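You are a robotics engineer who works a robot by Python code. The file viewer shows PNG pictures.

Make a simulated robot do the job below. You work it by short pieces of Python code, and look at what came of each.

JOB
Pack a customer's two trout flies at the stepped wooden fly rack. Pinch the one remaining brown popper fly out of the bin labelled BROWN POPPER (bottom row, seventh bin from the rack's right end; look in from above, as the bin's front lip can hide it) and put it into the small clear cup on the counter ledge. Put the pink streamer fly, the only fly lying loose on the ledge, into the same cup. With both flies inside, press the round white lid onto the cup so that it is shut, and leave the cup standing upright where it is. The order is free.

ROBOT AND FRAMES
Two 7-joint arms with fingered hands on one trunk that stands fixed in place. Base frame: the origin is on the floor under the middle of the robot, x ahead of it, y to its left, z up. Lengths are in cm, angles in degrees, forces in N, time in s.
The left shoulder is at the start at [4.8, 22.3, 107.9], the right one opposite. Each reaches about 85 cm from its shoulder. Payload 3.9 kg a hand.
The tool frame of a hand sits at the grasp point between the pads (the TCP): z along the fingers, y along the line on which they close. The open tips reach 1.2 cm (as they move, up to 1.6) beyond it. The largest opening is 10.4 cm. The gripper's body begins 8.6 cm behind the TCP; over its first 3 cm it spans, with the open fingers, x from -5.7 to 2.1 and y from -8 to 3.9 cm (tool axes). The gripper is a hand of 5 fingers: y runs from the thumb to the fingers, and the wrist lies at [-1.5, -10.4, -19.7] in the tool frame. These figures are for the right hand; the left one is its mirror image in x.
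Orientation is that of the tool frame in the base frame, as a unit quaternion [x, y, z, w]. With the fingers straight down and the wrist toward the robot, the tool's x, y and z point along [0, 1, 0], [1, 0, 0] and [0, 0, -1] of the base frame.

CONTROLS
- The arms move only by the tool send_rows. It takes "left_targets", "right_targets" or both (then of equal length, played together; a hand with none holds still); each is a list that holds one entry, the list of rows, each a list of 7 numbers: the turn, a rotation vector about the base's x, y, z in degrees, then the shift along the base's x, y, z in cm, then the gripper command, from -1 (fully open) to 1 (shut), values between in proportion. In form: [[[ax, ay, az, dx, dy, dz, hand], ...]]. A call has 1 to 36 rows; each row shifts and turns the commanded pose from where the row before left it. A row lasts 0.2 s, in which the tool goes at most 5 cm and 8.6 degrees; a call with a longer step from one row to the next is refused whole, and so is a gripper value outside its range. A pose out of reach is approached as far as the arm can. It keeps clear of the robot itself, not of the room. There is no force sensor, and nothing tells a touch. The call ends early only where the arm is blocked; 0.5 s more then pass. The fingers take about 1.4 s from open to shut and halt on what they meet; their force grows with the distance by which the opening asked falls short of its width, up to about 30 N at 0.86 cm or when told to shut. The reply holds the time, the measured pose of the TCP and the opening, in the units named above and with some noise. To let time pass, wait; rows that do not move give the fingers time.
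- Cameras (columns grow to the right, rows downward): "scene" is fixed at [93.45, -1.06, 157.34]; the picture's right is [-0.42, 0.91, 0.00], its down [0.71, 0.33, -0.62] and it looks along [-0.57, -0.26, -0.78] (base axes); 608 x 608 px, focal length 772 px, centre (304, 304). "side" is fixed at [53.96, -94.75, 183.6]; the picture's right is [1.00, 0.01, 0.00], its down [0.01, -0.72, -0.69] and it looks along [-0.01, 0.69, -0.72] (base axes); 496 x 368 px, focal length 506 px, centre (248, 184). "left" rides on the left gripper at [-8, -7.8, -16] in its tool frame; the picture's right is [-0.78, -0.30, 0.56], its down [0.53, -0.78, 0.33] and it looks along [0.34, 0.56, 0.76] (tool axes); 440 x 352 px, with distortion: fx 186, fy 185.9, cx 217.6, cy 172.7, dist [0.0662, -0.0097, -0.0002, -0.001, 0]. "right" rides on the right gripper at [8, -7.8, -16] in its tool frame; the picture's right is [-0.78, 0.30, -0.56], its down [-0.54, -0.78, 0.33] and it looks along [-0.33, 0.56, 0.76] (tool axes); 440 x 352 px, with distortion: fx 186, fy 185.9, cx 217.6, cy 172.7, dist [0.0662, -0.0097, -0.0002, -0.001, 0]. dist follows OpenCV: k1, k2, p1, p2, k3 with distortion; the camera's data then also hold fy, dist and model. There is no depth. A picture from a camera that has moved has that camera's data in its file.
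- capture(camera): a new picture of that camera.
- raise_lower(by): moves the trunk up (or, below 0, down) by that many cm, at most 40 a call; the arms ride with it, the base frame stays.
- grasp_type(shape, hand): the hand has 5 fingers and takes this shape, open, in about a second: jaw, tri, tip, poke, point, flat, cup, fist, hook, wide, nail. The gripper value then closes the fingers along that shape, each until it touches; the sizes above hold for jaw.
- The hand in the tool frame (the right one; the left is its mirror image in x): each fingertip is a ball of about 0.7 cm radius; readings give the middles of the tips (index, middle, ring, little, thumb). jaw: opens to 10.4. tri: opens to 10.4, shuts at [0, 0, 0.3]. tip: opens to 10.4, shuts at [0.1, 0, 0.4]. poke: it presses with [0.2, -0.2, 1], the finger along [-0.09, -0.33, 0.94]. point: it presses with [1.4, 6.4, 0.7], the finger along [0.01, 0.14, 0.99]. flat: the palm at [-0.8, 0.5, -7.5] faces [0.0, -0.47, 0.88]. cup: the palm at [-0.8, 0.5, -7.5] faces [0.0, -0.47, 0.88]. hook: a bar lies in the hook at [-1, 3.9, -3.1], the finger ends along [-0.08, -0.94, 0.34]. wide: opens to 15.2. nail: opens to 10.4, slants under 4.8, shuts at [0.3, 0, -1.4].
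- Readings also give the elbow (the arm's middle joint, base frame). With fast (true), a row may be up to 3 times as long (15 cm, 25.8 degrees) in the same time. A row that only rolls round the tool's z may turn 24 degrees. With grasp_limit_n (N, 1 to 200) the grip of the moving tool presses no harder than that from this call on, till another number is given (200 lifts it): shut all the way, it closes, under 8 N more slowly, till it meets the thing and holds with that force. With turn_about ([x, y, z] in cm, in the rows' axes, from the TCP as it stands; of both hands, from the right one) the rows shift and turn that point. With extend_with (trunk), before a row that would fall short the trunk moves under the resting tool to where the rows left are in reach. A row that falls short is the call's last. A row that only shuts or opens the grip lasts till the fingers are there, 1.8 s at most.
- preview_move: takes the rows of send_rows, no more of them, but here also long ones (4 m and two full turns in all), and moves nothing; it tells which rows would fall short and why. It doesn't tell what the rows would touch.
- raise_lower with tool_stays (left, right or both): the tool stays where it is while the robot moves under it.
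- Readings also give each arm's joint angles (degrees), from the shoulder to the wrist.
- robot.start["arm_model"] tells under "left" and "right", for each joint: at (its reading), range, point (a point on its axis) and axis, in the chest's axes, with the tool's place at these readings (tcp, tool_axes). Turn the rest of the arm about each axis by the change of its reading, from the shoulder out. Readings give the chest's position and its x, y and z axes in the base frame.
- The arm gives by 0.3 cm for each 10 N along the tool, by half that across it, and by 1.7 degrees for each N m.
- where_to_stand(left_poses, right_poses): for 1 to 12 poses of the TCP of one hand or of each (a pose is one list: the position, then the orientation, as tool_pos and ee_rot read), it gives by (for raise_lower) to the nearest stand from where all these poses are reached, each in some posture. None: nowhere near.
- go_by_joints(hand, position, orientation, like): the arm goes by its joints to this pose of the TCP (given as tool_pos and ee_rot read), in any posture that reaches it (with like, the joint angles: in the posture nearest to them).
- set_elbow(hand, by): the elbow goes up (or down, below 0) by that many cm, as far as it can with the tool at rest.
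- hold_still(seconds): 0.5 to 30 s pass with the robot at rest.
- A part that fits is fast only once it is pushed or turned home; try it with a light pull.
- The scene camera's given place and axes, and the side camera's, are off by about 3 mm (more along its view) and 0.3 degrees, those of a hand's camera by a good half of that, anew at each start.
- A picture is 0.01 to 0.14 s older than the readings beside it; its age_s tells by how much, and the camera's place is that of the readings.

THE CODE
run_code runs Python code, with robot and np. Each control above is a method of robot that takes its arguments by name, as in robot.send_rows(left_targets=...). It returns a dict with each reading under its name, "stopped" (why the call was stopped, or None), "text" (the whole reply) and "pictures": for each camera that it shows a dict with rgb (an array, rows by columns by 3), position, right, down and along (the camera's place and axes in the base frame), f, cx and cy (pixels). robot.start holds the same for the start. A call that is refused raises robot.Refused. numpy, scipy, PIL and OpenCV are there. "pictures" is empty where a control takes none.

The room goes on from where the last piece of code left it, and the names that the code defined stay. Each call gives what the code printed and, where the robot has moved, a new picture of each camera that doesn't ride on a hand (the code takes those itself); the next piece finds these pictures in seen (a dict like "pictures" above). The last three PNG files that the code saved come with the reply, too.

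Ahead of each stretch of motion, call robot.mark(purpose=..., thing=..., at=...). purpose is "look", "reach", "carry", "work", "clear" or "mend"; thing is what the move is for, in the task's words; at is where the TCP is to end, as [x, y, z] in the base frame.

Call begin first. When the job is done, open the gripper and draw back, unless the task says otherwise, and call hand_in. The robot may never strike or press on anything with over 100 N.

Request:
begin()

```text
The code runs in /workdir/runs/start0.
time_s: 0.0
left_tool_pos: [48.53, 2.96, 113.78]
left_ee_rot: [0.707, 0.707, 0.0, -0.001]
left_finger_gap: 10.39
left_shape: jaw
left_fingertips: [[-0.64, 5.83, 0.3], [1.13, 5.95, 0.37], [2.73, 6.05, -0.01], [4.32, 5.72, -1.9], [-0.05, -5.84, 0.22]]
left_joint angles: [132.3, 22.2, -86.0, 94.8, -91.8, 93.3, -107.5]
left_elbow: [30.26, 33.04, 125.52]
right_tool_pos: [39.37, -40.9, 107.52]
right_ee_rot: [0.707, 0.707, 0.001, -0.001]
right_finger_gap: 10.36
right_shape: jaw
right_fingertips: [[0.6, 5.87, 0.26], [-1.1, 5.92, 0.37], [-2.77, 5.85, -0.01], [-4.32, 5.69, -1.95], [-0.07, -5.96, 0.24]]
right_joint angles: [13.6, 94.8, 30.2, 115.9, 93.4, -87.5, 28.3]
right_elbow: [5.67, -54.94, 111.72]
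trunk travel left (down, up): [-20.0, 19.1]
chest position: [0.78, -0.14, 108.25]
chest axes: [[0.9912, 0.0004, -0.1321], [-0.0002, 1.0, 0.0017], [0.1321, -0.0017, 0.9912]]
at 0 s; pictures: scene, side
```

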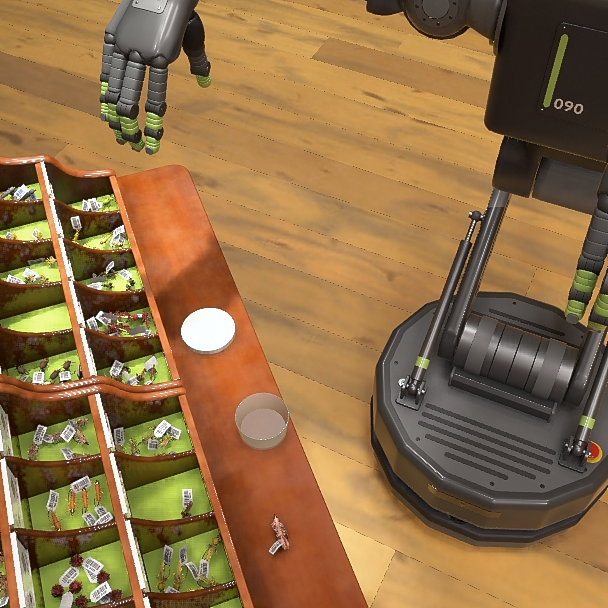

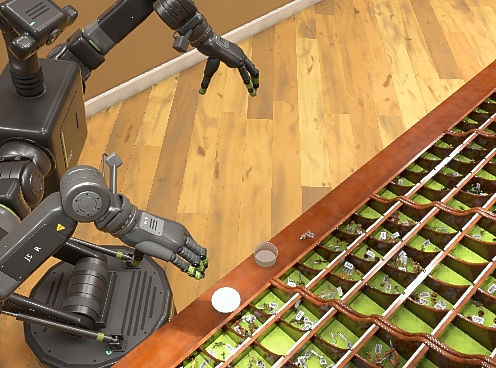

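```python
import numpy as np, cv2
from PIL import Image
print(robot.start.keys())
print(robot.start['arm_model'])
P={}
for c in ['scene','side','left','right']:
    r=robot.capture(camera=c)
    p=r['pictures'][c]; P[c]=p
    print(c,{k:v for k,v in p.items() if k!='rgb'})
def up(p,name,s=2,box=None):
    im=Image.fromarray(p['rgb'] if isinstance(p,dict) else p)
    if box: im=im.crop(box)
    im=im.resize((int(im.width*s),int(im.height*s)),Image.BICUBIC); im.save(name)
up(P['scene'],'scene.png',2)
up(P['side'],'side.png',2.5)
up(np.hstack([P['left']['rgb'],P['right']['rgb']]),'hands.png',2)
```

```text
dict_keys(['stopped', 'text', 'time_s', 'left_tool_pos', 'left_ee_rot', 'left_finger_gap', 'left_shape', 'left_fingertips', 'left_joint angles', 'left_elbow', 'right_tool_pos', 'right_ee_rot', 'right_finger_gap', 'right_shape', 'right_fingertips', 'right_joint angles', 'right_elbow', 'trunk travel left (down, up)', 'chest position', 'chest axes', 'pictures', 'arm_model'])
{'left': {'at': [132.28, 22.19, -86.03, 94.8, -91.8, 93.25, -107.46], 'range': [[-66.0, 170.0], [-23.0, 147.0], [-147.0, 147.0], [2.0, 144.0], [-164.0, 164.0], [-115.0, 115.0], [-172.0, 172.0]], 'point': [[3.9, 15.54, 0.03], [3.9, 22.49, 0.01], [10.63, 26.21, 6.14], [26.8, 33.04, 21.03], [29.88, 24.43, 24.78], [33.45, 4.86, 29.98], [37.31, 4.85, 26.07]], 'axis': [[-0.0002, -1.0, 0.0017], [-0.6734, 0.0014, 0.7393], [-0.6846, -0.3785, -0.6229], [0.6911, -0.0654, -0.7198], [-0.1736, 0.9517, -0.2532], [0.6795, 0.3019, 0.6687], [-0.7018, 0.0019, 0.7124]], 'slides': [False, False, False, False, False, False, False], 'tcp': [46.4, 3.31, 11.81], 'tool_axes': [[-0.0001, 1.0, -0.0027], [0.9913, 0.0004, 0.1318], [0.1318, -0.0026, -0.9913]]}, 'right': {'at': [13.58, 94.84, 30.25, 115.95, 93.37, -87.47, 28.29], 'range':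 [[-66.0, 170.0], [-23.0, 147.0], [-147.0, 147.0], [2.0, 144.0], [-164.0, 164.0], [-115.0, 115.0], [-172.0, 172.0]], 'point': [[3.9, -15.17, 0.08], [3.89, -22.12, 0.09], [3.7, -31.91, 0.91], [4.68, -54.67, 4.22], [11.63, -51.83, 10.63], [25.15, -42.06, 22.66], [29.01, -42.07, 18.74]], 'axis': [[-0.0002, -1.0, 0.0017], [-0.9718, -0.0002, -0.2356], [-0.0201, -0.9963, 0.0838], [-0.6924, 0.0743, 0.7177], [0.6574, 0.4751, 0.585], [0.3376, -0.8797, 0.335], [0.7021, -0.0017, -0.7121]], 'slides': [False, False, False, False, False, False, False], 'tcp': [38.11, -40.6, 4.49], 'tool_axes': [[-0.0002, 1.0, -0.0025], [0.9912, 0.0005, 0.1322], [0.1322, -0.0025, -0.9912]]}}
scene {'position': array([ 93.45,  -1.06, 157.34]), 'right': array([-0.42  ,  0.9075,  0.    ]), 'down': array([ 0.7086,  0.3279, -0.6247]), 'along': array([-0.567 , -0.2624, -0.7808]), 'f': 771.6, 'cx': 304.0, 'cy': 304.0, 'age_s': 0.111}
side {'position': array([ 53.96, -94.75, 183.6 ]), 'right': array([1.    , 0.0091, 0.    ]), 'down': array([ 0.0066, -0.7198, -0.6941]), 'along': array([-0.0063,  0.6941, -0.7199]), 'f': 505.5, 'cx': 248.0, 'cy': 184.0, 'age_s': 0.094}
left {'position': array([ 40.94,  -5.1 , 129.77]), 'right': array([-0.2961, -0.776 , -0.5569]), 'down': array([-0.7777,  0.5344, -0.331 ]), 'along': array([ 0.5545,  0.3351, -0.7618]), 'f': 186.0, 'cx': 217.6, 'cy': 172.7, 'fy': 185.9, 'dist': array([ 0.0662, -0.0097, -0.0002, -0.001 ,  0.    ]), 'model': 'radial', 'age_s': 0.112}
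right {'position': array([ 31.73, -33.09, 123.52]), 'right': array([ 0.2965, -0.7762,  0.5563]), 'down': array([-0.7761, -0.5353, -0.3332]), 'along': array([ 0.5565, -0.333 , -0.7612]), 'f': 186.0, 'cx': 217.6, 'cy': 172.7, 'fy': 185.9, 'dist': array([ 0.0662, -0.0097, -0.0002, -0.001 ,  0.    ]), 'model': 'radial', 'age_s': 0.112}
at 0 s; pictures: scene.png, side.png, hands.png
```

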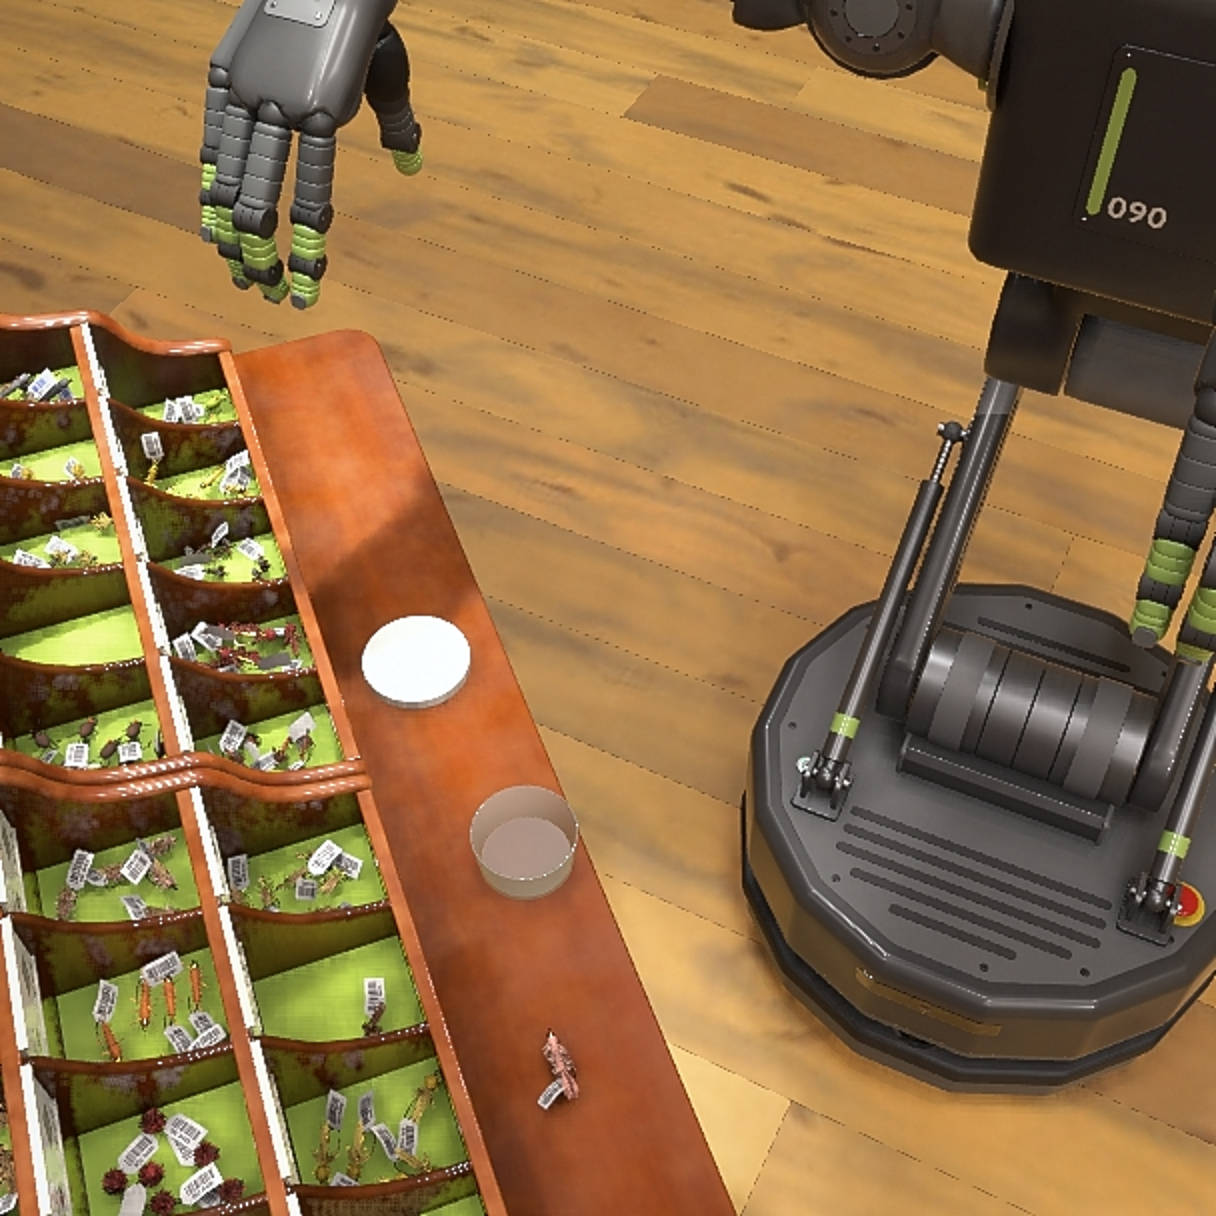

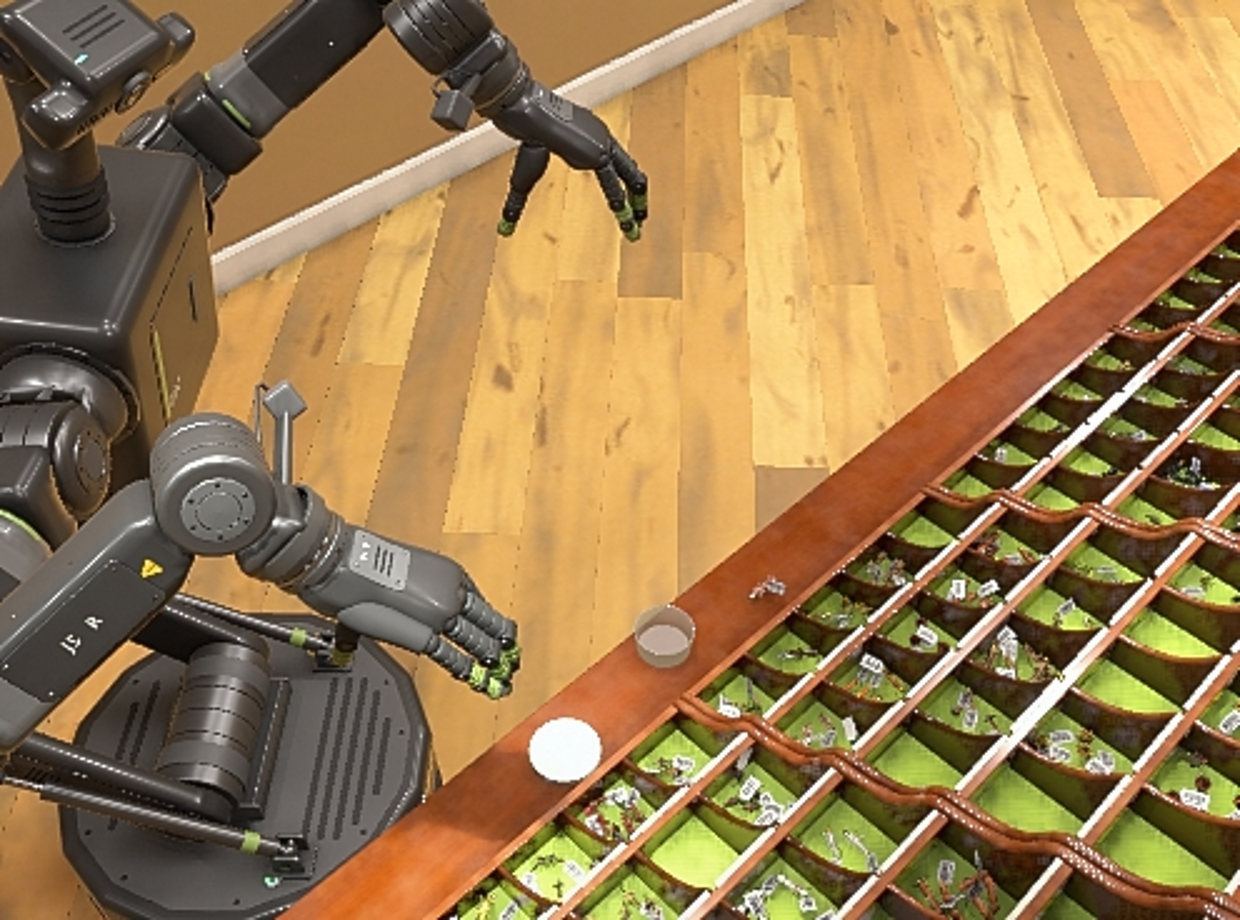

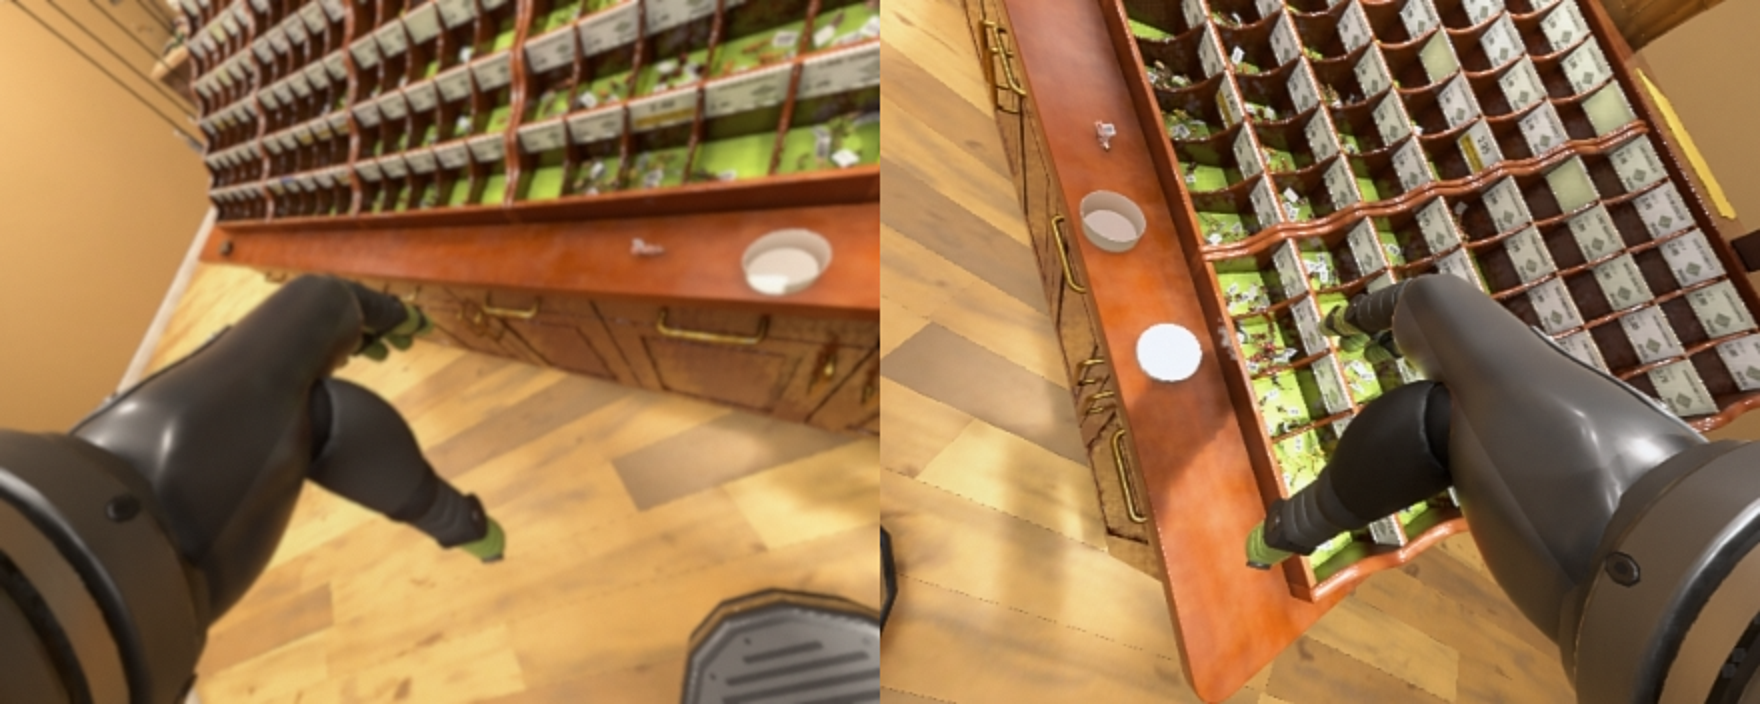

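```python
from scipy.spatial.transform import Rotation as Rot
from PIL import ImageDraw
def ray(p,u,v):
    if 'dist' in p:
        K=np.array([[p['f'],0,p['cx']],[0,p['fy'],p['cy']],[0,0,1]])
        x,y=cv2.undistortPoints(np.array([[[u,v]]],float),K,np.array(p['dist']))[0,0]
    else:
        x,y=(u-p['cx'])/p['f'],(v-p['cy'])/p['f']
    d=np.array(p['along'])+x*np.array(p['right'])+y*np.array(p['down'])
    return np.array(p['position'],float),d/np.linalg.norm(d)
def proj(p,X):
    X=np.atleast_2d(np.array(X,float))-p['position']
    x=X@p['right']/(X@p['along']); y=X@p['down']/(X@p['along'])
    if 'dist' in p:
        k1,k2,p1,p2,k3=p['dist']; r2=x*x+y*y; s=1+k1*r2+k2*r2*r2+k3*r2**3
        x,y=x*s+2*p1*x*y+p2*(r2+2*x*x), y*s+p1*(r2+2*y*y)+2*p2*x*y
        return np.c_[p['cx']+p['f']*x,p['cy']+p['fy']*y]
    return np.c_[p['cx']+p['f']*x,p['cy']+p['f']*y]
def onz(p,u,v,z):
    o,d=ray(p,u,v); return o+d*(z-o[2])/d[2]
def tri(obs):
    A=np.zeros((3,3));b=np.zeros(3);R=[]
    for p,u,v in obs:
        o,d=ray(p,u,v);M=np.eye(3)-np.outer(d,d);A+=M;b+=M@o;R.append((o,M))
    X=np.linalg.solve(A,b)
    return X.round(2),[round(float(np.linalg.norm(M@(X-o))),2) for o,M in R]
def zoom(p,box,s,name=None,grid=10,pts=None):
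    rgb=p['rgb'] if isinstance(p,dict) else p
    im=Image.fromarray(rgb).crop(box); im=im.resize((im.width*s,im.height*s),Image.BICUBIC)
    d=ImageDraw.Draw(im)
    if grid:
        for u in range((box[0]//grid+1)*grid,box[2],grid):
            x=(u-box[0]+.5)*s; d.line([x,0,x,8],fill=(0,255,255)); d.text((x+2,8),str(u),fill=(0,255,255))
        for v in range((box[1]//grid+1)*grid,box[3],grid):
            y=(v-box[1]+.5)*s; d.line([0,y,8,y],fill=(0,255,255)); d.text((10,y-5),str(v),fill=(0,255,255))
    if pts is not None:
        for u,v in pts:
            x=(u-box[0]+.5)*s;y=(v-box[1]+.5)*s; d.ellipse([x-1.5,y-1.5,x+1.5,y+1.5],fill=(0,0,255))
    if name: im.save(name)
    return im
def avgcap(c,n=6):
    L=[robot.capture(camera=c)['pictures'][c] for i in range(n)]
    p=dict(L[0]); p['rgb']=np.mean([l['rgb'].astype(float) for l in L],0).round().astype(np.uint8)
    for k in ['position','right','down','along']: p[k]=np.mean([l[k] for l in L],0)
    return p
for c in P: P[c]=avgcap(c)
P0=dict(P)
zoom(P['scene'],(100,440,310,590),7,'a.png')
zoom(P['scene'],(160,290,310,460),7,'b.png')
zoom(P['side'],(200,215,350,325),9,'c.png')
print('lid',tri([(P['scene'],207.8,328.5),(P['side'],225.5,299),(P['right'],144,175)]))
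print('cuprim',tri([(P['scene'],262,416),(P['side'],265.5,251.5),(P['right'],116,107),(P['left'],393,127)]))
print('pink',tri([(P['scene'],281,533),(P['side'],306,236),(P['right'],112,68),(P['left'],323,123)]))
```

```text
lid (array([ 48.59, -34.55,  84.28]), [0.17, 0.3, 0.31])
cuprim (array([ 57.72, -22.81,  86.52]), [0.31, 0.45, 0.15, 0.35])
pink (array([ 67.84, -16.02,  84.2 ]), [0.61, 0.57, 0.16, 0.51])
at 0 s; pictures: a.png, b.png, c.png
```

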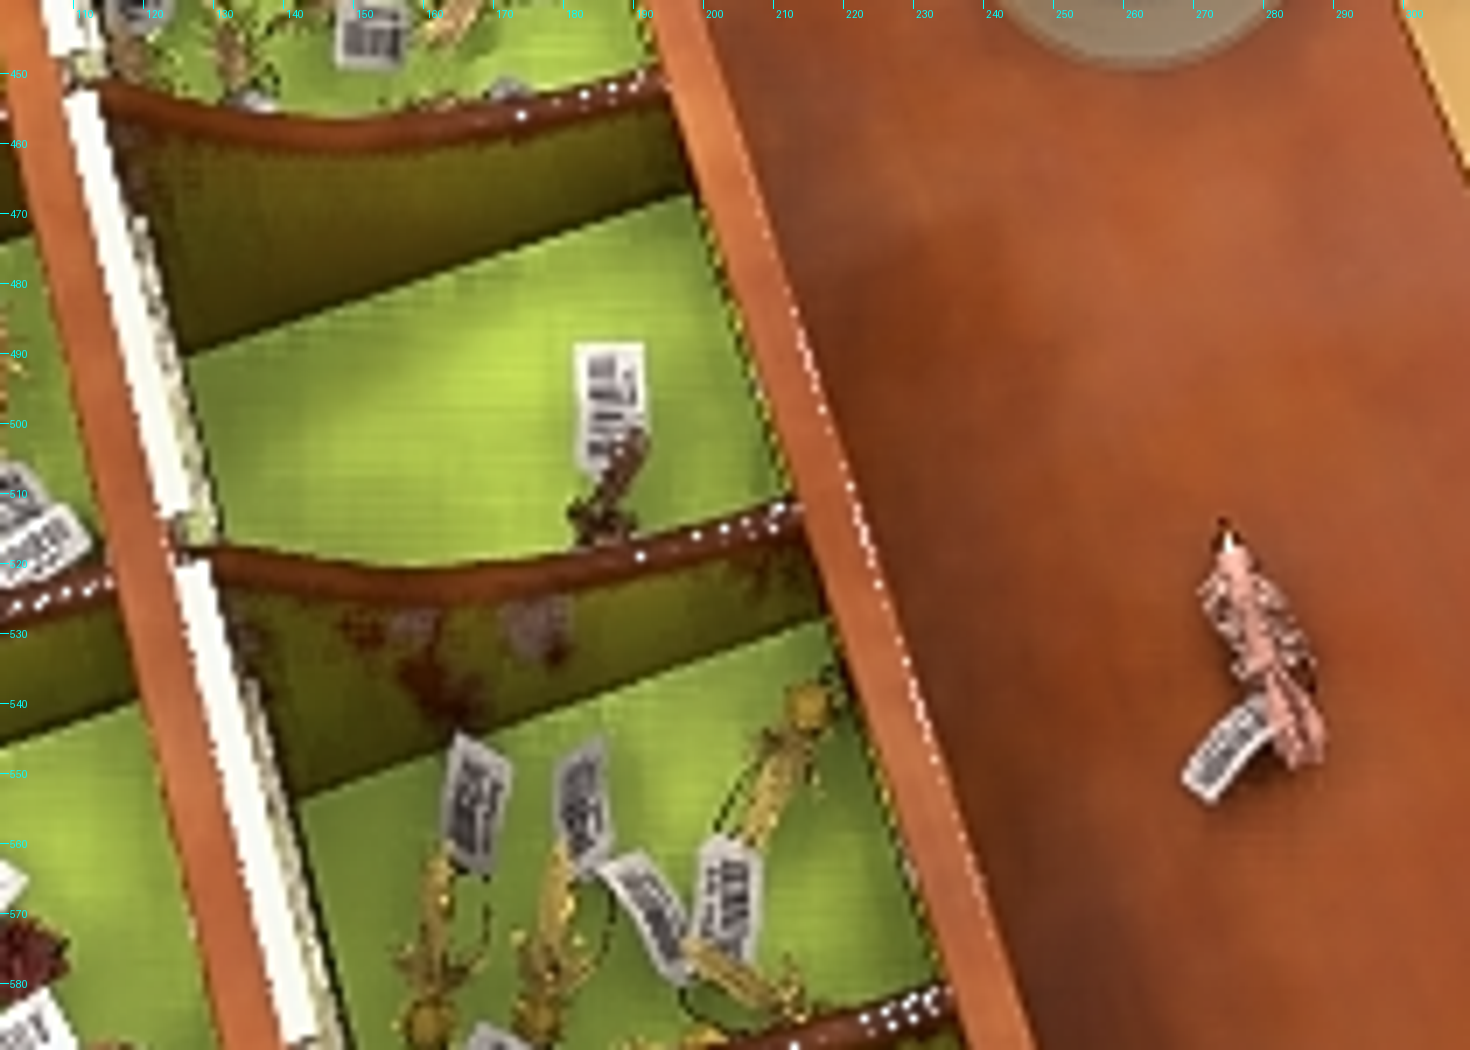

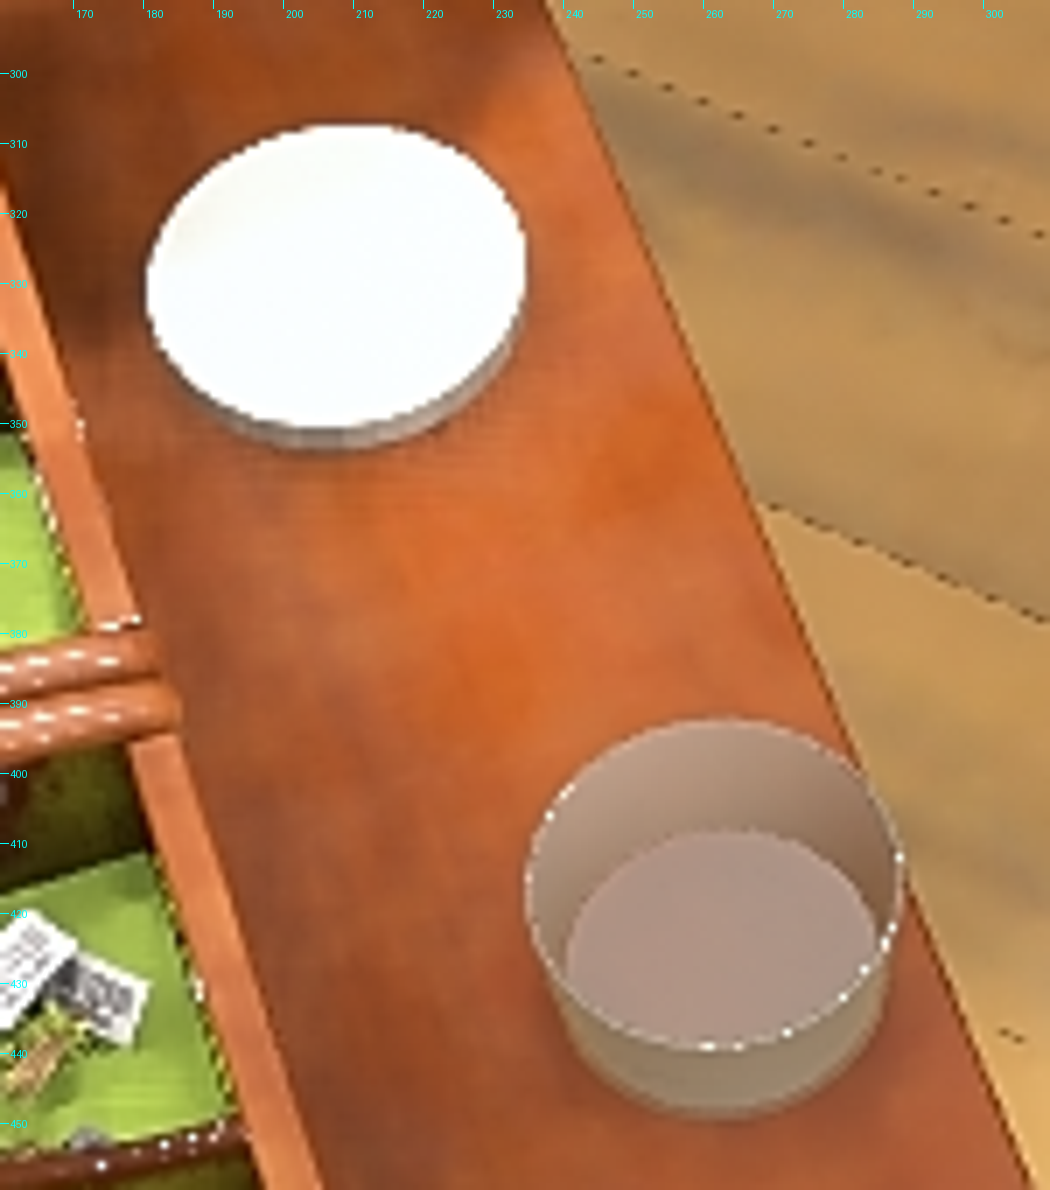

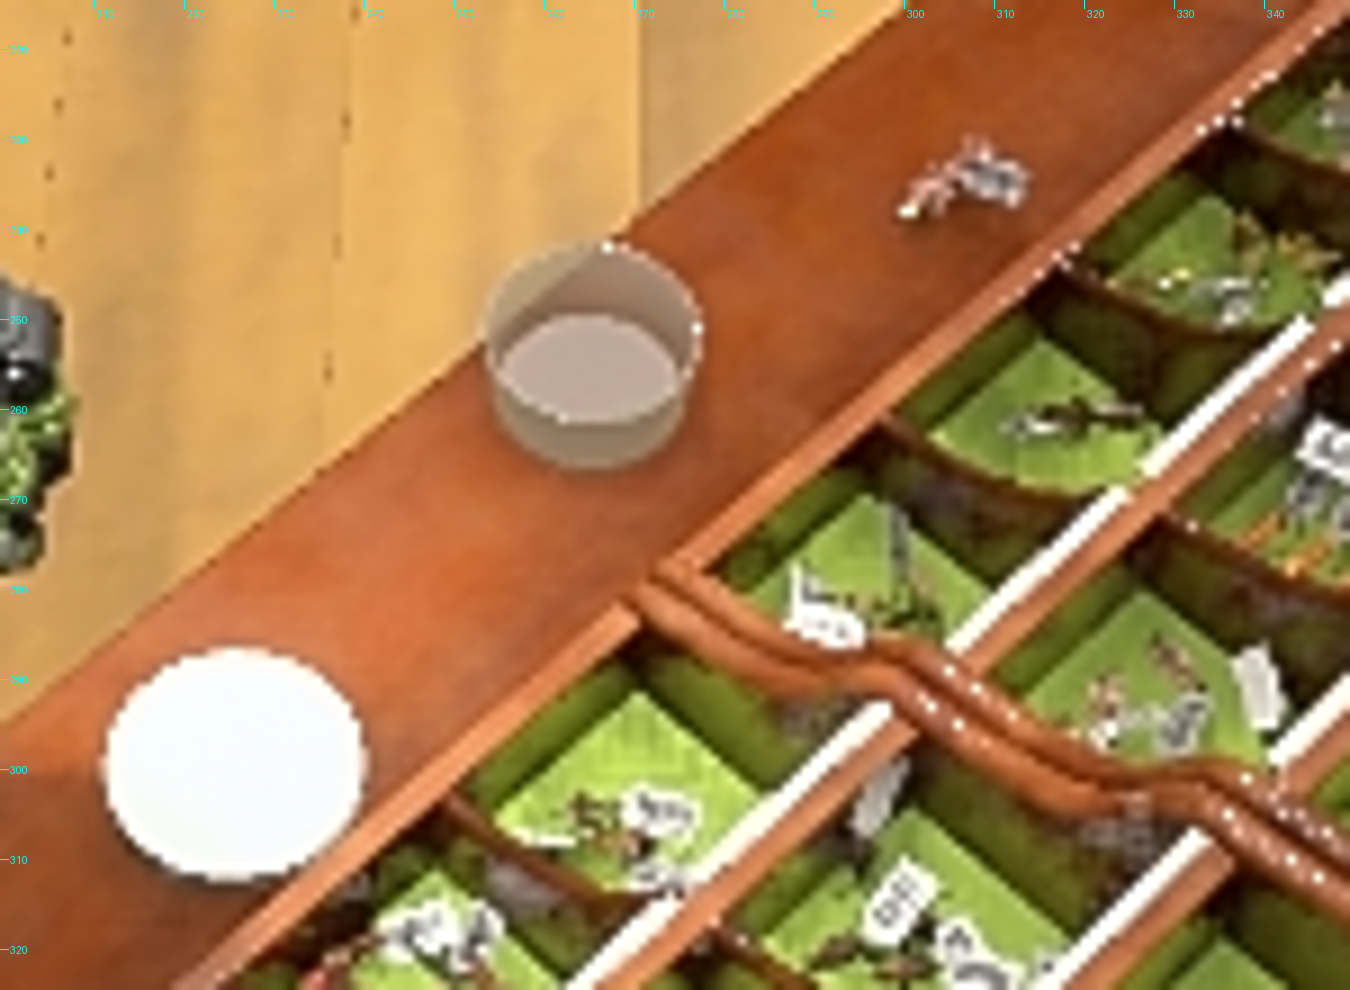

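```python
zoom(P['right'],(80,40,230,200),8,'a.png')
zoom(P['left'],(290,30,440,160),8,'b.png')
zoom(P['side'],(285,235,345,280),20,'c.png',grid=5)
```

```text
at 0 s; pictures: a.png, b.png, c.png
```

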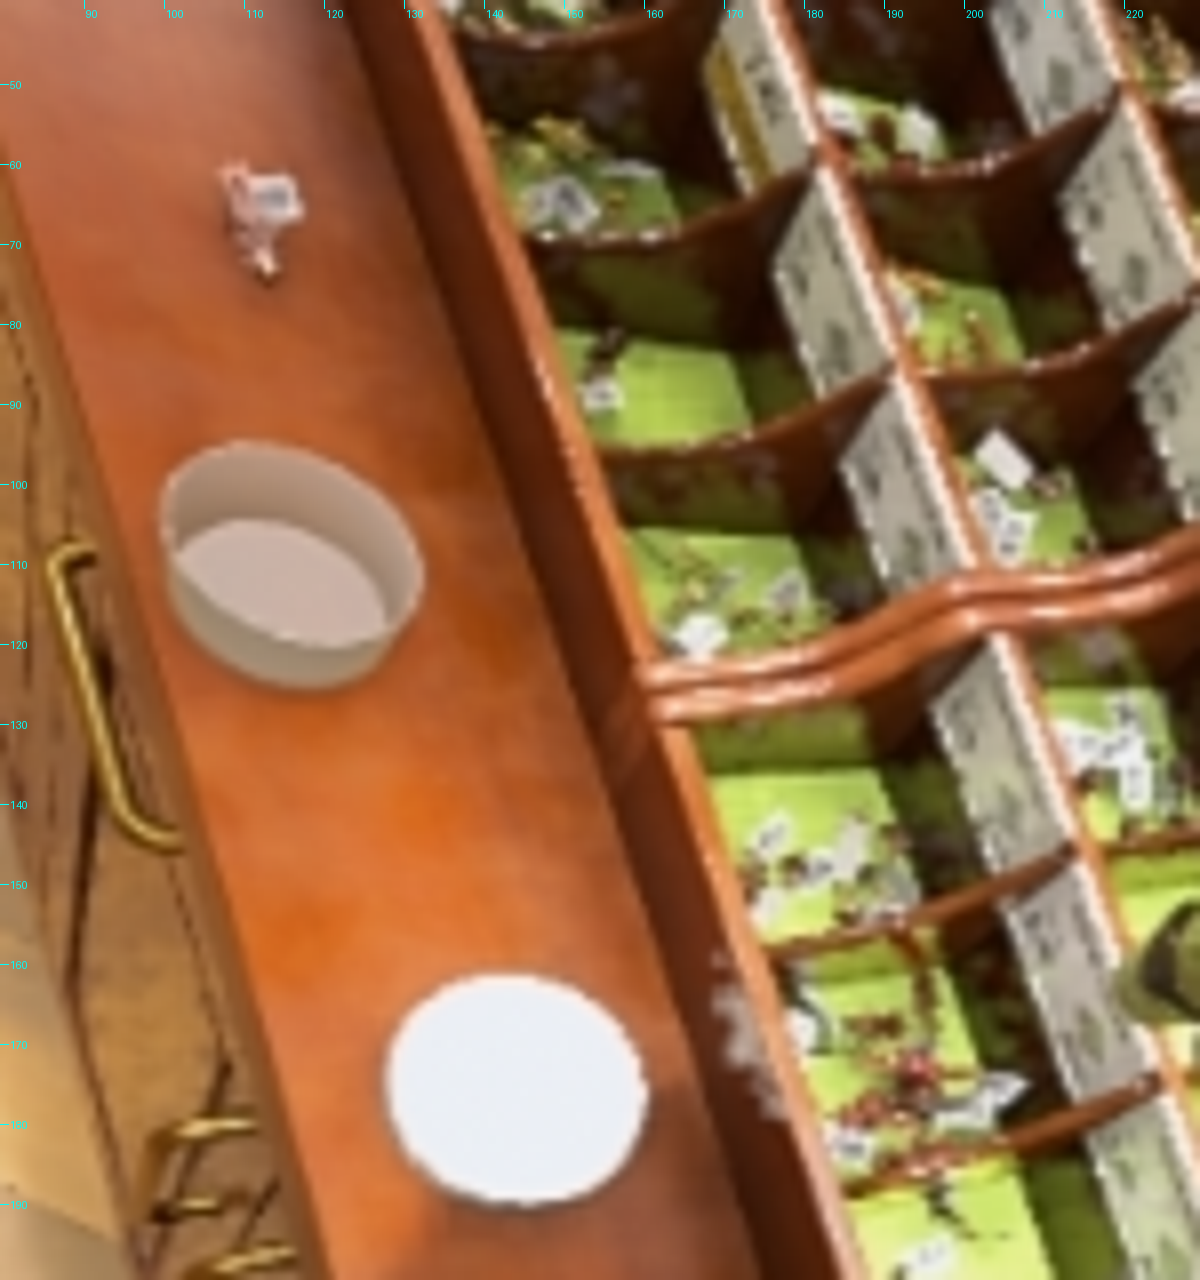

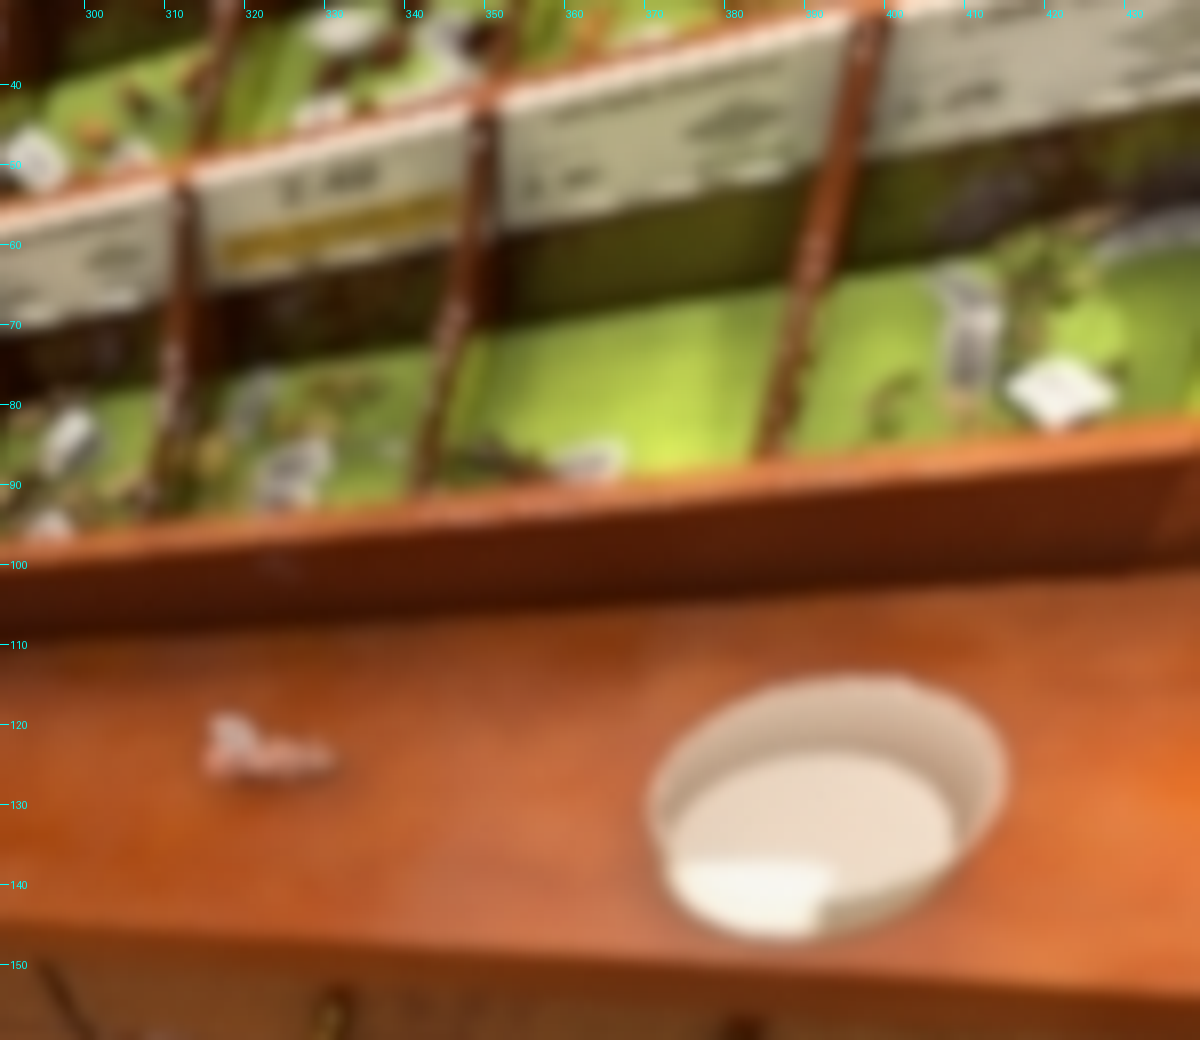

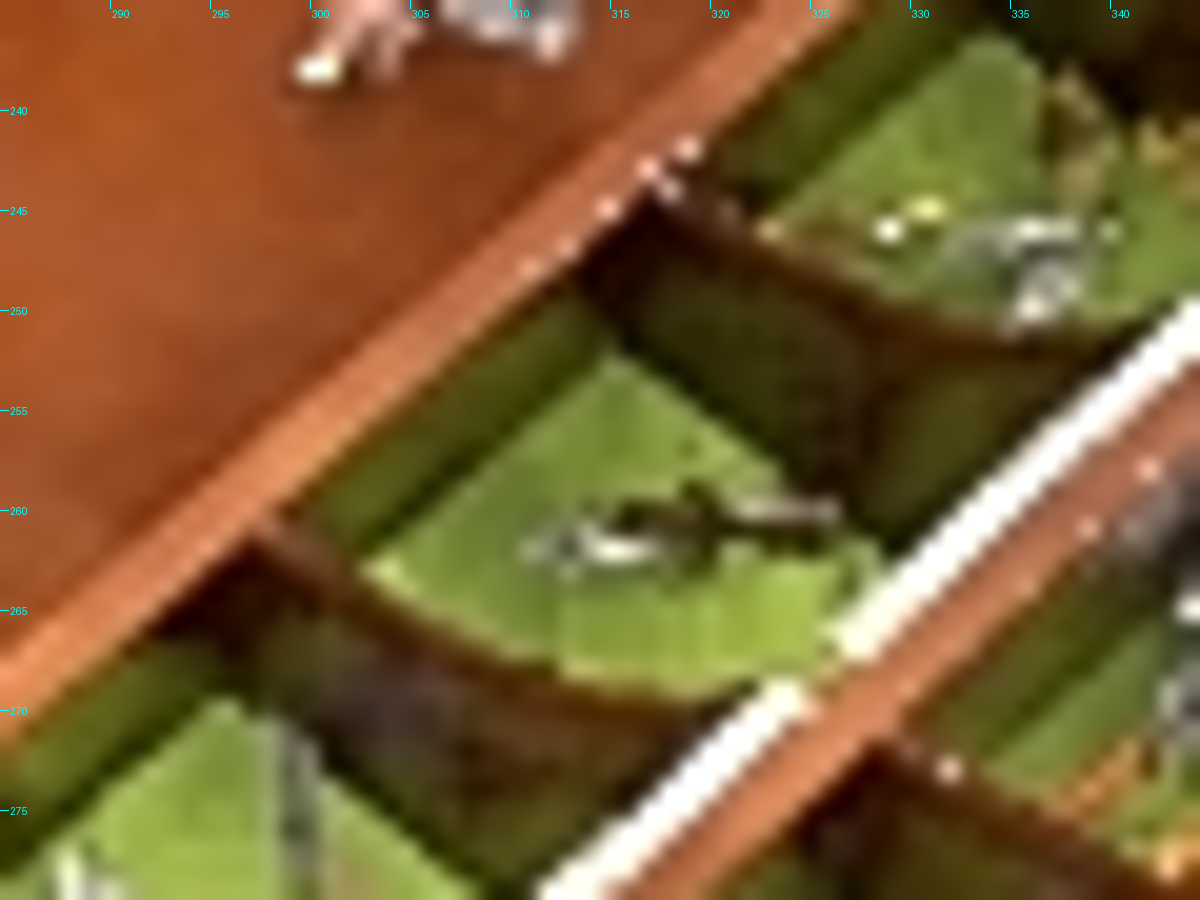

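```python
S,D,L,R_=P['scene'],P['side'],P['left'],P['right']
F={'f67':[(S,194,451),(D,297,260.5),(R_,154.5,96.5),(L,385.5,87)],
'f78':[(S,214.5,513.5),(D,317,243.5),(R_,145,69),(L,342.5,91.5)],
'b67':[(S,112,452),(D,326,270),(R_,191,85),(L,398,31)],
'b78':[(S,125,518),(D,346,250),(R_,181.5,59),(L,350,42)],
'f56':[(S,183.5,386.5),(D,271.5,279),(R_,160,125.5)],
'tag':[(S,185.5,497),(D,314.5,262),(R_,154.5,88.5),(L,363.5,87.5)],
'hackle':[(S,184,514),(D,319.5,260.5),(R_,155,83),(L,351,87)],
'pinkhead':[(S,274.8,517),(D,300.3,238),(R_,112.5,72.5),(L,329.5,124)],
'pinktail':[(S,286,548),(D,308,231),(R_,108.5,61.5),(L,316.5,125)],
'pinktag':[(S,275,547),(D,310.5,234.5),(R_,113.5,64),(L,318.5,121)],
'cupfloor':[(S,262,426),(D,265,257),(R_,115,113.5),(L,391,135)],
}
T={}
for k,o in F.items(): T[k]=tri(o)[0]; print(k,tri(o))
for z in [83.3,84,84.5,85]:
    print(z,onz(S,126,490.5,z),onz(S,198,467,z),onz(D,315,252.3,z),onz(R_,170.5,83.5,z),onz(S,142,554,z),onz(S,216,528,z))
print('edge',[onz(S,u,v,83.4) for u,v in [(237.5,290),(307,460),(367,607)]])
```

```text
f67 (array([ 64.94, -26.69,  88.18]), [0.33, 0.42, 0.37, 0.34])
f78 (array([ 69.85, -21.73,  88.25]), [0.42, 0.41, 0.36, 0.19])
b67 (array([ 70.41, -31.94,  92.88]), [0.54, 0.68, 0.31, 0.47])
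b78 (array([ 75.27, -27.01,  93.15]), [0.32, 0.51, 0.17, 0.41])
f56 (array([ 58.8, -31.5,  88.1]), [0.31, 0.41, 0.41])
tag (array([ 68.98, -25.51,  86.22]), [0.29, 0.38, 0.18, 0.26])
hackle (array([ 70.61, -24.67,  86.09]), [0.3, 0.79, 0.29, 0.78])
pinkhead (array([ 66.53, -16.94,  84.47]), [0.28, 0.59, 0.15, 0.54])
pinktail (array([ 68.63, -14.74,  84.23]), [0.25, 0.46, 0.23, 0.27])
pinktag (array([ 69.12, -15.7 ,  84.21]), [0.27, 0.51, 0.11, 0.44])
cupfloor (array([ 57.64, -22.8 ,  84.17]), [0.18, 0.38, 0.28, 0.19])
83.3 [ 69.70444166 -32.24755882  83.3       ] [ 64.27985935 -26.83871813  83.3       ] [ 69.63137023 -21.03015908  83.3       ] [ 77.69257754 -27.03051696  83.3       ] [ 74.6816516  -27.16760461  83.3       ] [ 69.33400063 -21.8916068   83.3       ]
84 [ 69.92894046 -31.95270076  84.        ] [ 64.55564404 -26.59499713  84.        ] [ 69.52199875 -21.54465448  84.        ] [ 76.89263213 -27.13597788  84.        ] [ 74.85909411 -26.92077421  84.        ] [ 69.5620017  -21.69465752  84.        ]
84.5 [ 70.08929674 -31.74208785  84.5       ] [ 64.7526331 -26.4209107  84.5      ] [ 69.44387627 -21.9121512   84.5       ] [ 76.32124256 -27.21130711  84.5       ] [ 74.98583877 -26.74446677  84.5       ] [ 69.72485961 -21.55397946  84.5       ]
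85 [ 70.24965302 -31.53147495  85.        ] [ 64.94962216 -26.24682428  85.        ] [ 69.36575378 -22.27964791  85.        ] [ 75.74985298 -27.28663633  85.        ] [ 75.11258342 -26.56815934  85.        ] [ 69.88771752 -21.4133014   85.        ]
edge [array([ 41.20830306, -34.36206991,  83.4       ]), array([ 58.77701713, -16.75748806,  83.4       ]), array([70.17287597, -5.3504042 , 83.4       ])]
at 0 s; pictures: none, as the robot has not moved
```

```python
from scipy.optimize import least_squares
from scipy.ndimage import map_coordinates, gaussian_filter
s2=np.sqrt(.5)
def ab(X): X=np.array(X,float); return np.stack([(X[...,0]+X[...,1])*s2,(X[...,0]-X[...,1])*s2,X[...,2]],-1)
def xy(a,b,z): return np.array([(a+b)*s2,(a-b)*s2,z])
def adj(p,d):
    q=dict(p); M=np.array([p['right'],p['down'],p['along']]).T
    U,_,Vt=np.linalg.svd(M); M=U@Vt
    q['position']=np.array(p['position'])+M@d[:3]
    M2=M@Rot.from_rotvec(np.radians(d[3:6])).as_matrix()
    q['right'],q['down'],q['along']=M2.T
    return q
def circ(c,r,n=72,t=None):
    if t is None: t=np.linspace(0,2*np.pi,n,endpoint=False)
    return np.c_[c[0]+r*np.cos(t),c[1]+r*np.sin(t),np.full(len(t),c[2])]
def edges(p,uv,w=2.5,ch=2,sign=None):
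    # strongest edge along the normal of a closed curve
    im=p['rgb'].astype(float); g=im[...,ch] if isinstance(ch,int) else im@np.array(ch)
    g=gaussian_filter(g,0.5)
    tg=np.roll(uv,-1,0)-np.roll(uv,1,0); n=np.c_[tg[:,1],-tg[:,0]]; n/=np.linalg.norm(n,axis=1)[:,None]
    if np.mean(np.sum(n*(uv-uv.mean(0)),1))<0: n=-n
    s=np.arange(-w,w+.01,.1); out=[];st=[]
    for q,m in zip(uv,n):
        pts=q+s[:,None]*m; v=map_coordinates(g,[pts[:,1],pts[:,0]],order=3,mode='nearest'); dv=np.gradient(v)
        dv=np.abs(dv) if sign is None else sign*dv
        i=np.argmax(dv); out.append(pts[i]); st.append(dv[i]*10)
    return np.array(out),np.array(st)
# ellipse centres by simple per-camera circle fits
def fit1(p,c0,r0,z,mask=None,ch=2,sign=-1,w=2.5):
    c=np.array([c0[0],c0[1],z]);r=r0
    for it in range(3):
        E,st=edges(p,proj(p,circ(c,r)),w=w if it==0 else 1.5,ch=ch,sign=sign)
        ok=st>0.25*np.median(st)
        X=np.array([onz(p,u,v,z) for u,v in E[ok]])
        s=least_squares(lambda q:np.hypot(X[:,0]-q[0],X[:,1]-q[1])-q[2],[c[0],c[1],r],loss='cauchy',f_scale=.05)
        c[:2]=s.x[:2];r=s.x[2]
    return c,r,E[ok],np.median(np.abs(s.fun))
LID={}
for nm,p,uv in [('scene',S,(207.8,328.8)),('side',D,(225.5,299.3)),('right',R_,(143.8,175.3))]:
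    c,r,E,e=fit1(p,onz(p,*uv,84.3),3.3,84.3); LID[nm]=(c,r,E); print(nm,c.round(2),round(r,3),round(e,3),proj(p,c))
CUP={}
for nm,p,uv in [('scene',S,(261.7,415.7)),('side',D,(265.5,251.3)),('right',R_,(116,107.3)),('left',L,(393,128))]:
    c,r,E,e=fit1(p,onz(p,*uv,86.7),3.05,86.7,w=1.5); CUP[nm]=(c,r,E); print(nm,c.round(2),round(r,3),round(e,3),proj(p,c))
ims=[zoom(S,(225,385,300,460),7,pts=CUP['scene'][2]),zoom(D,(245,232,290,277),11,pts=CUP['side'][2]),zoom(R_,(90,85,140,135),10,pts=CUP['right'][2]),zoom(L,(365,100,425,160),8,pts=CUP['left'][2])]
def tile(ims,name,cols=2):
    w=max(i.width for i in ims);h=max(i.height for i in ims);rows=(len(ims)+cols-1)//cols
    o=Image.new('RGB',(w*cols,h*rows))
    for k,i in enumerate(ims): o.paste(i,((k%cols)*w,(k//cols)*h))
    o.save(name)
tile(ims,'a.png')
```

```text
scene [ 48.56 -34.39  84.3 ] 3.189 0.011 [[207.6479391  328.46962583]]
side [ 48.4  -34.86  84.3 ] 3.242 0.029 [[225.59771031 299.22088015]]
right [ 48.94 -34.7   84.3 ] 3.243 0.022 [[144.84883141 175.3718445 ]]
scene [ 57.62 -22.54  86.7 ] 2.86 0.009 [[261.68907241 415.2871314 ]]
side [ 57.37 -23.32  86.7 ] 2.952 0.027 [[265.18542083 251.21308458]]
right [ 57.76 -22.92  86.7 ] 2.918 0.025 [[116.78412908 107.49962105]]
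left [ 57.94 -22.59  86.7 ] 2.939 0.023 [[391.6911686  128.18375336]]
at 0 s; pictures: a.png
```

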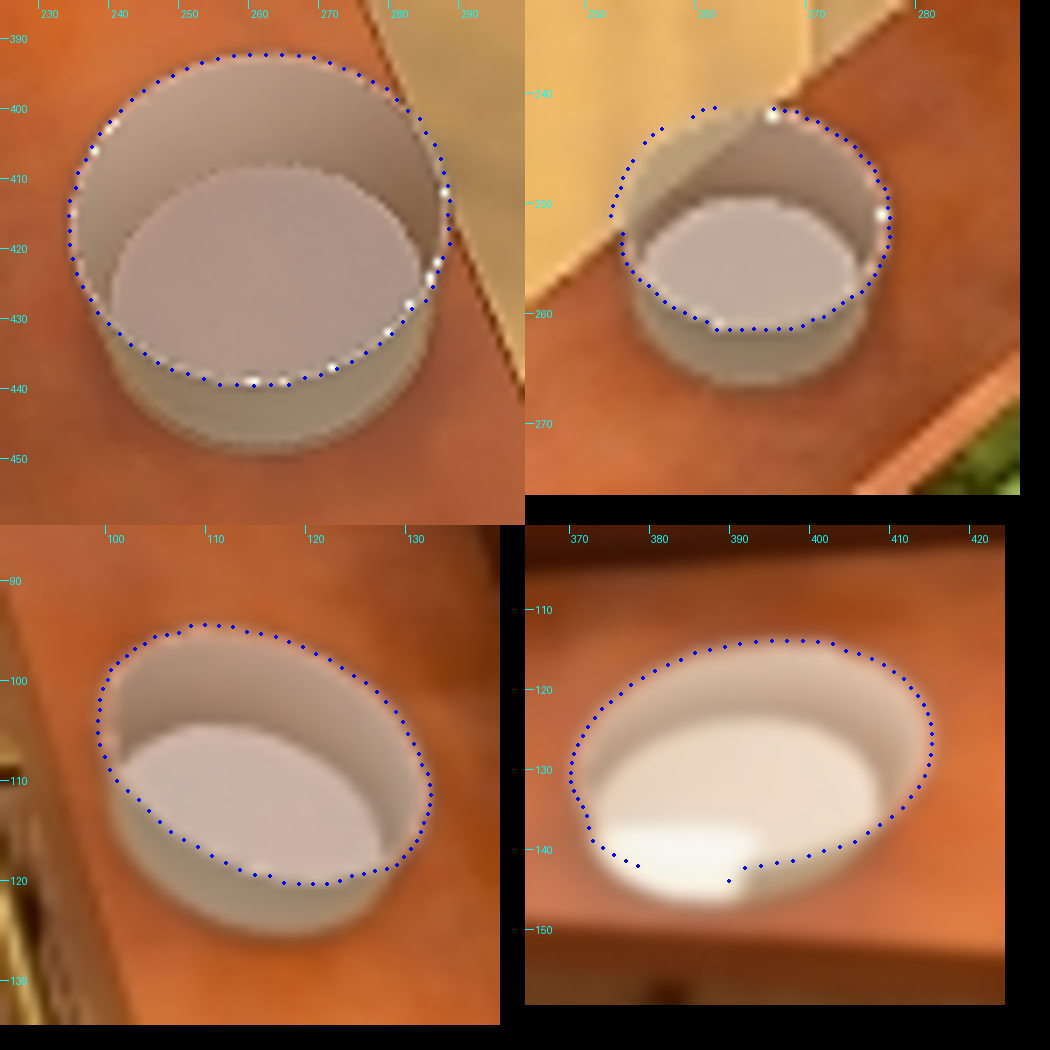

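```python
def tips(r,h='right'):
    Rm=Rot.from_quat(r[h+'_ee_rot']).as_matrix(); return np.array(r[h+'_tool_pos'])+np.array(r[h+'_fingertips'])@Rm.T
cams={'scene':S,'side':D,'left':L,'right':R_}
nm_of={id(v):k for k,v in cams.items()}
OBS={k:[(nm_of[id(p)],u,v,0.8) for p,u,v in o] for k,o in F.items()}
OBS['lid']=[(k,*proj(cams[k],LID[k][0])[0],0.25) for k in LID]
OBS['cup']=[(k,*proj(cams[k],CUP[k][0])[0],0.25) for k in CUP]
def BA(cams,OBS,known={}):
    cn=list(cams); pn=list(OBS)
    X0=[tri([(cams[c],u,v) for c,u,v,s in OBS[k]])[0] for k in pn]
    def unpack(x): return {c:adj(cams[c],x[6*i:6*i+6]) for i,c in enumerate(cn)},x[6*len(cn):].reshape(-1,3)
    def res(x):
        C,X=unpack(x); r=[]
        for i,c in enumerate(cn):
            k=1 if c in('scene','side') else .6
            r+=list(x[6*i:6*i+6]/(k*np.array([.2,.2,.35,.2,.2,.2])))
        for k,Xk in zip(pn,X):
            for c,u,v,s in OBS[k]: r+=list((proj(C[c],Xk)[0]-[u,v])/s)
        for k,(Xk,o) in known.items():
            for c,u,v,s in o: r+=list((proj(C[c],Xk)[0]-[u,v])/s)
        return np.array(r)
    s=least_squares(res,np.r_[np.zeros(6*len(cn)),np.ravel(X0)],loss='soft_l1')
    C,X=unpack(s.x); return C,dict(zip(pn,X)),{c:s.x[6*i:6*i+6] for i,c in enumerate(cn)},s
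C,X,dC,s=BA(cams,OBS)
for k in X: print(k,X[k].round(2),ab(X[k]).round(2))
for k in dC: print(k,dC[k].round(2))
print(s.cost)
tr=tips(robot.start);tl=tips(robot.start,'left')
tile([zoom(S,(90,60,220,165),6,pts=proj(C['scene'],tr)),zoom(S,(555,260,608,350),7,pts=proj(C['scene'],tl)),zoom(D,(150,230,220,290),10,pts=proj(C['side'],tr)),zoom(D,(190,50,270,105),10,pts=proj(C['side'],tl))],'a.png')
```

```text
f67 [ 65.07 -26.66  88.22] [27.16 64.86 88.22]
f78 [ 70.03 -21.61  88.26] [34.23 64.8  88.26]
b67 [ 70.46 -31.8   93.12] [27.33 72.31 93.12]
b78 [ 75.41 -26.99  93.27] [34.23 72.41 93.27]
f56 [ 59.   -31.4   88.33] [19.51 63.92 88.33]
tag [ 69.09 -25.51  86.37] [30.81 66.89 86.37]
hackle [ 70.64 -24.75  86.24] [32.45 67.45 86.24]
pinkhead [ 66.62 -16.94  84.64] [35.13 59.08 84.64]
pinktail [ 68.83 -14.67  84.26] [38.29 59.04 84.26]
pinktag [ 69.24 -15.66  84.33] [37.88 60.03 84.33]
cupfloor [ 57.75 -22.82  84.33] [24.7  56.97 84.33]
lid [ 48.83 -34.57  84.54] [10.08 58.97 84.54]
cup [ 57.78 -22.77  86.64] [24.76 56.96 86.64]
scene [-0.15 -0.02 -0.62 -0.01 -0.05  0.08]
side [ 0.05 -0.08  0.01  0.15  0.14 -0.19]
left [ 0.11  0.02 -0.09 -0.04  0.09  0.01]
right [-0.07 -0.04 -0.02  0.01 -0.04 -0.  ]
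20.566220970724565
at 0 s; pictures: a.png
```

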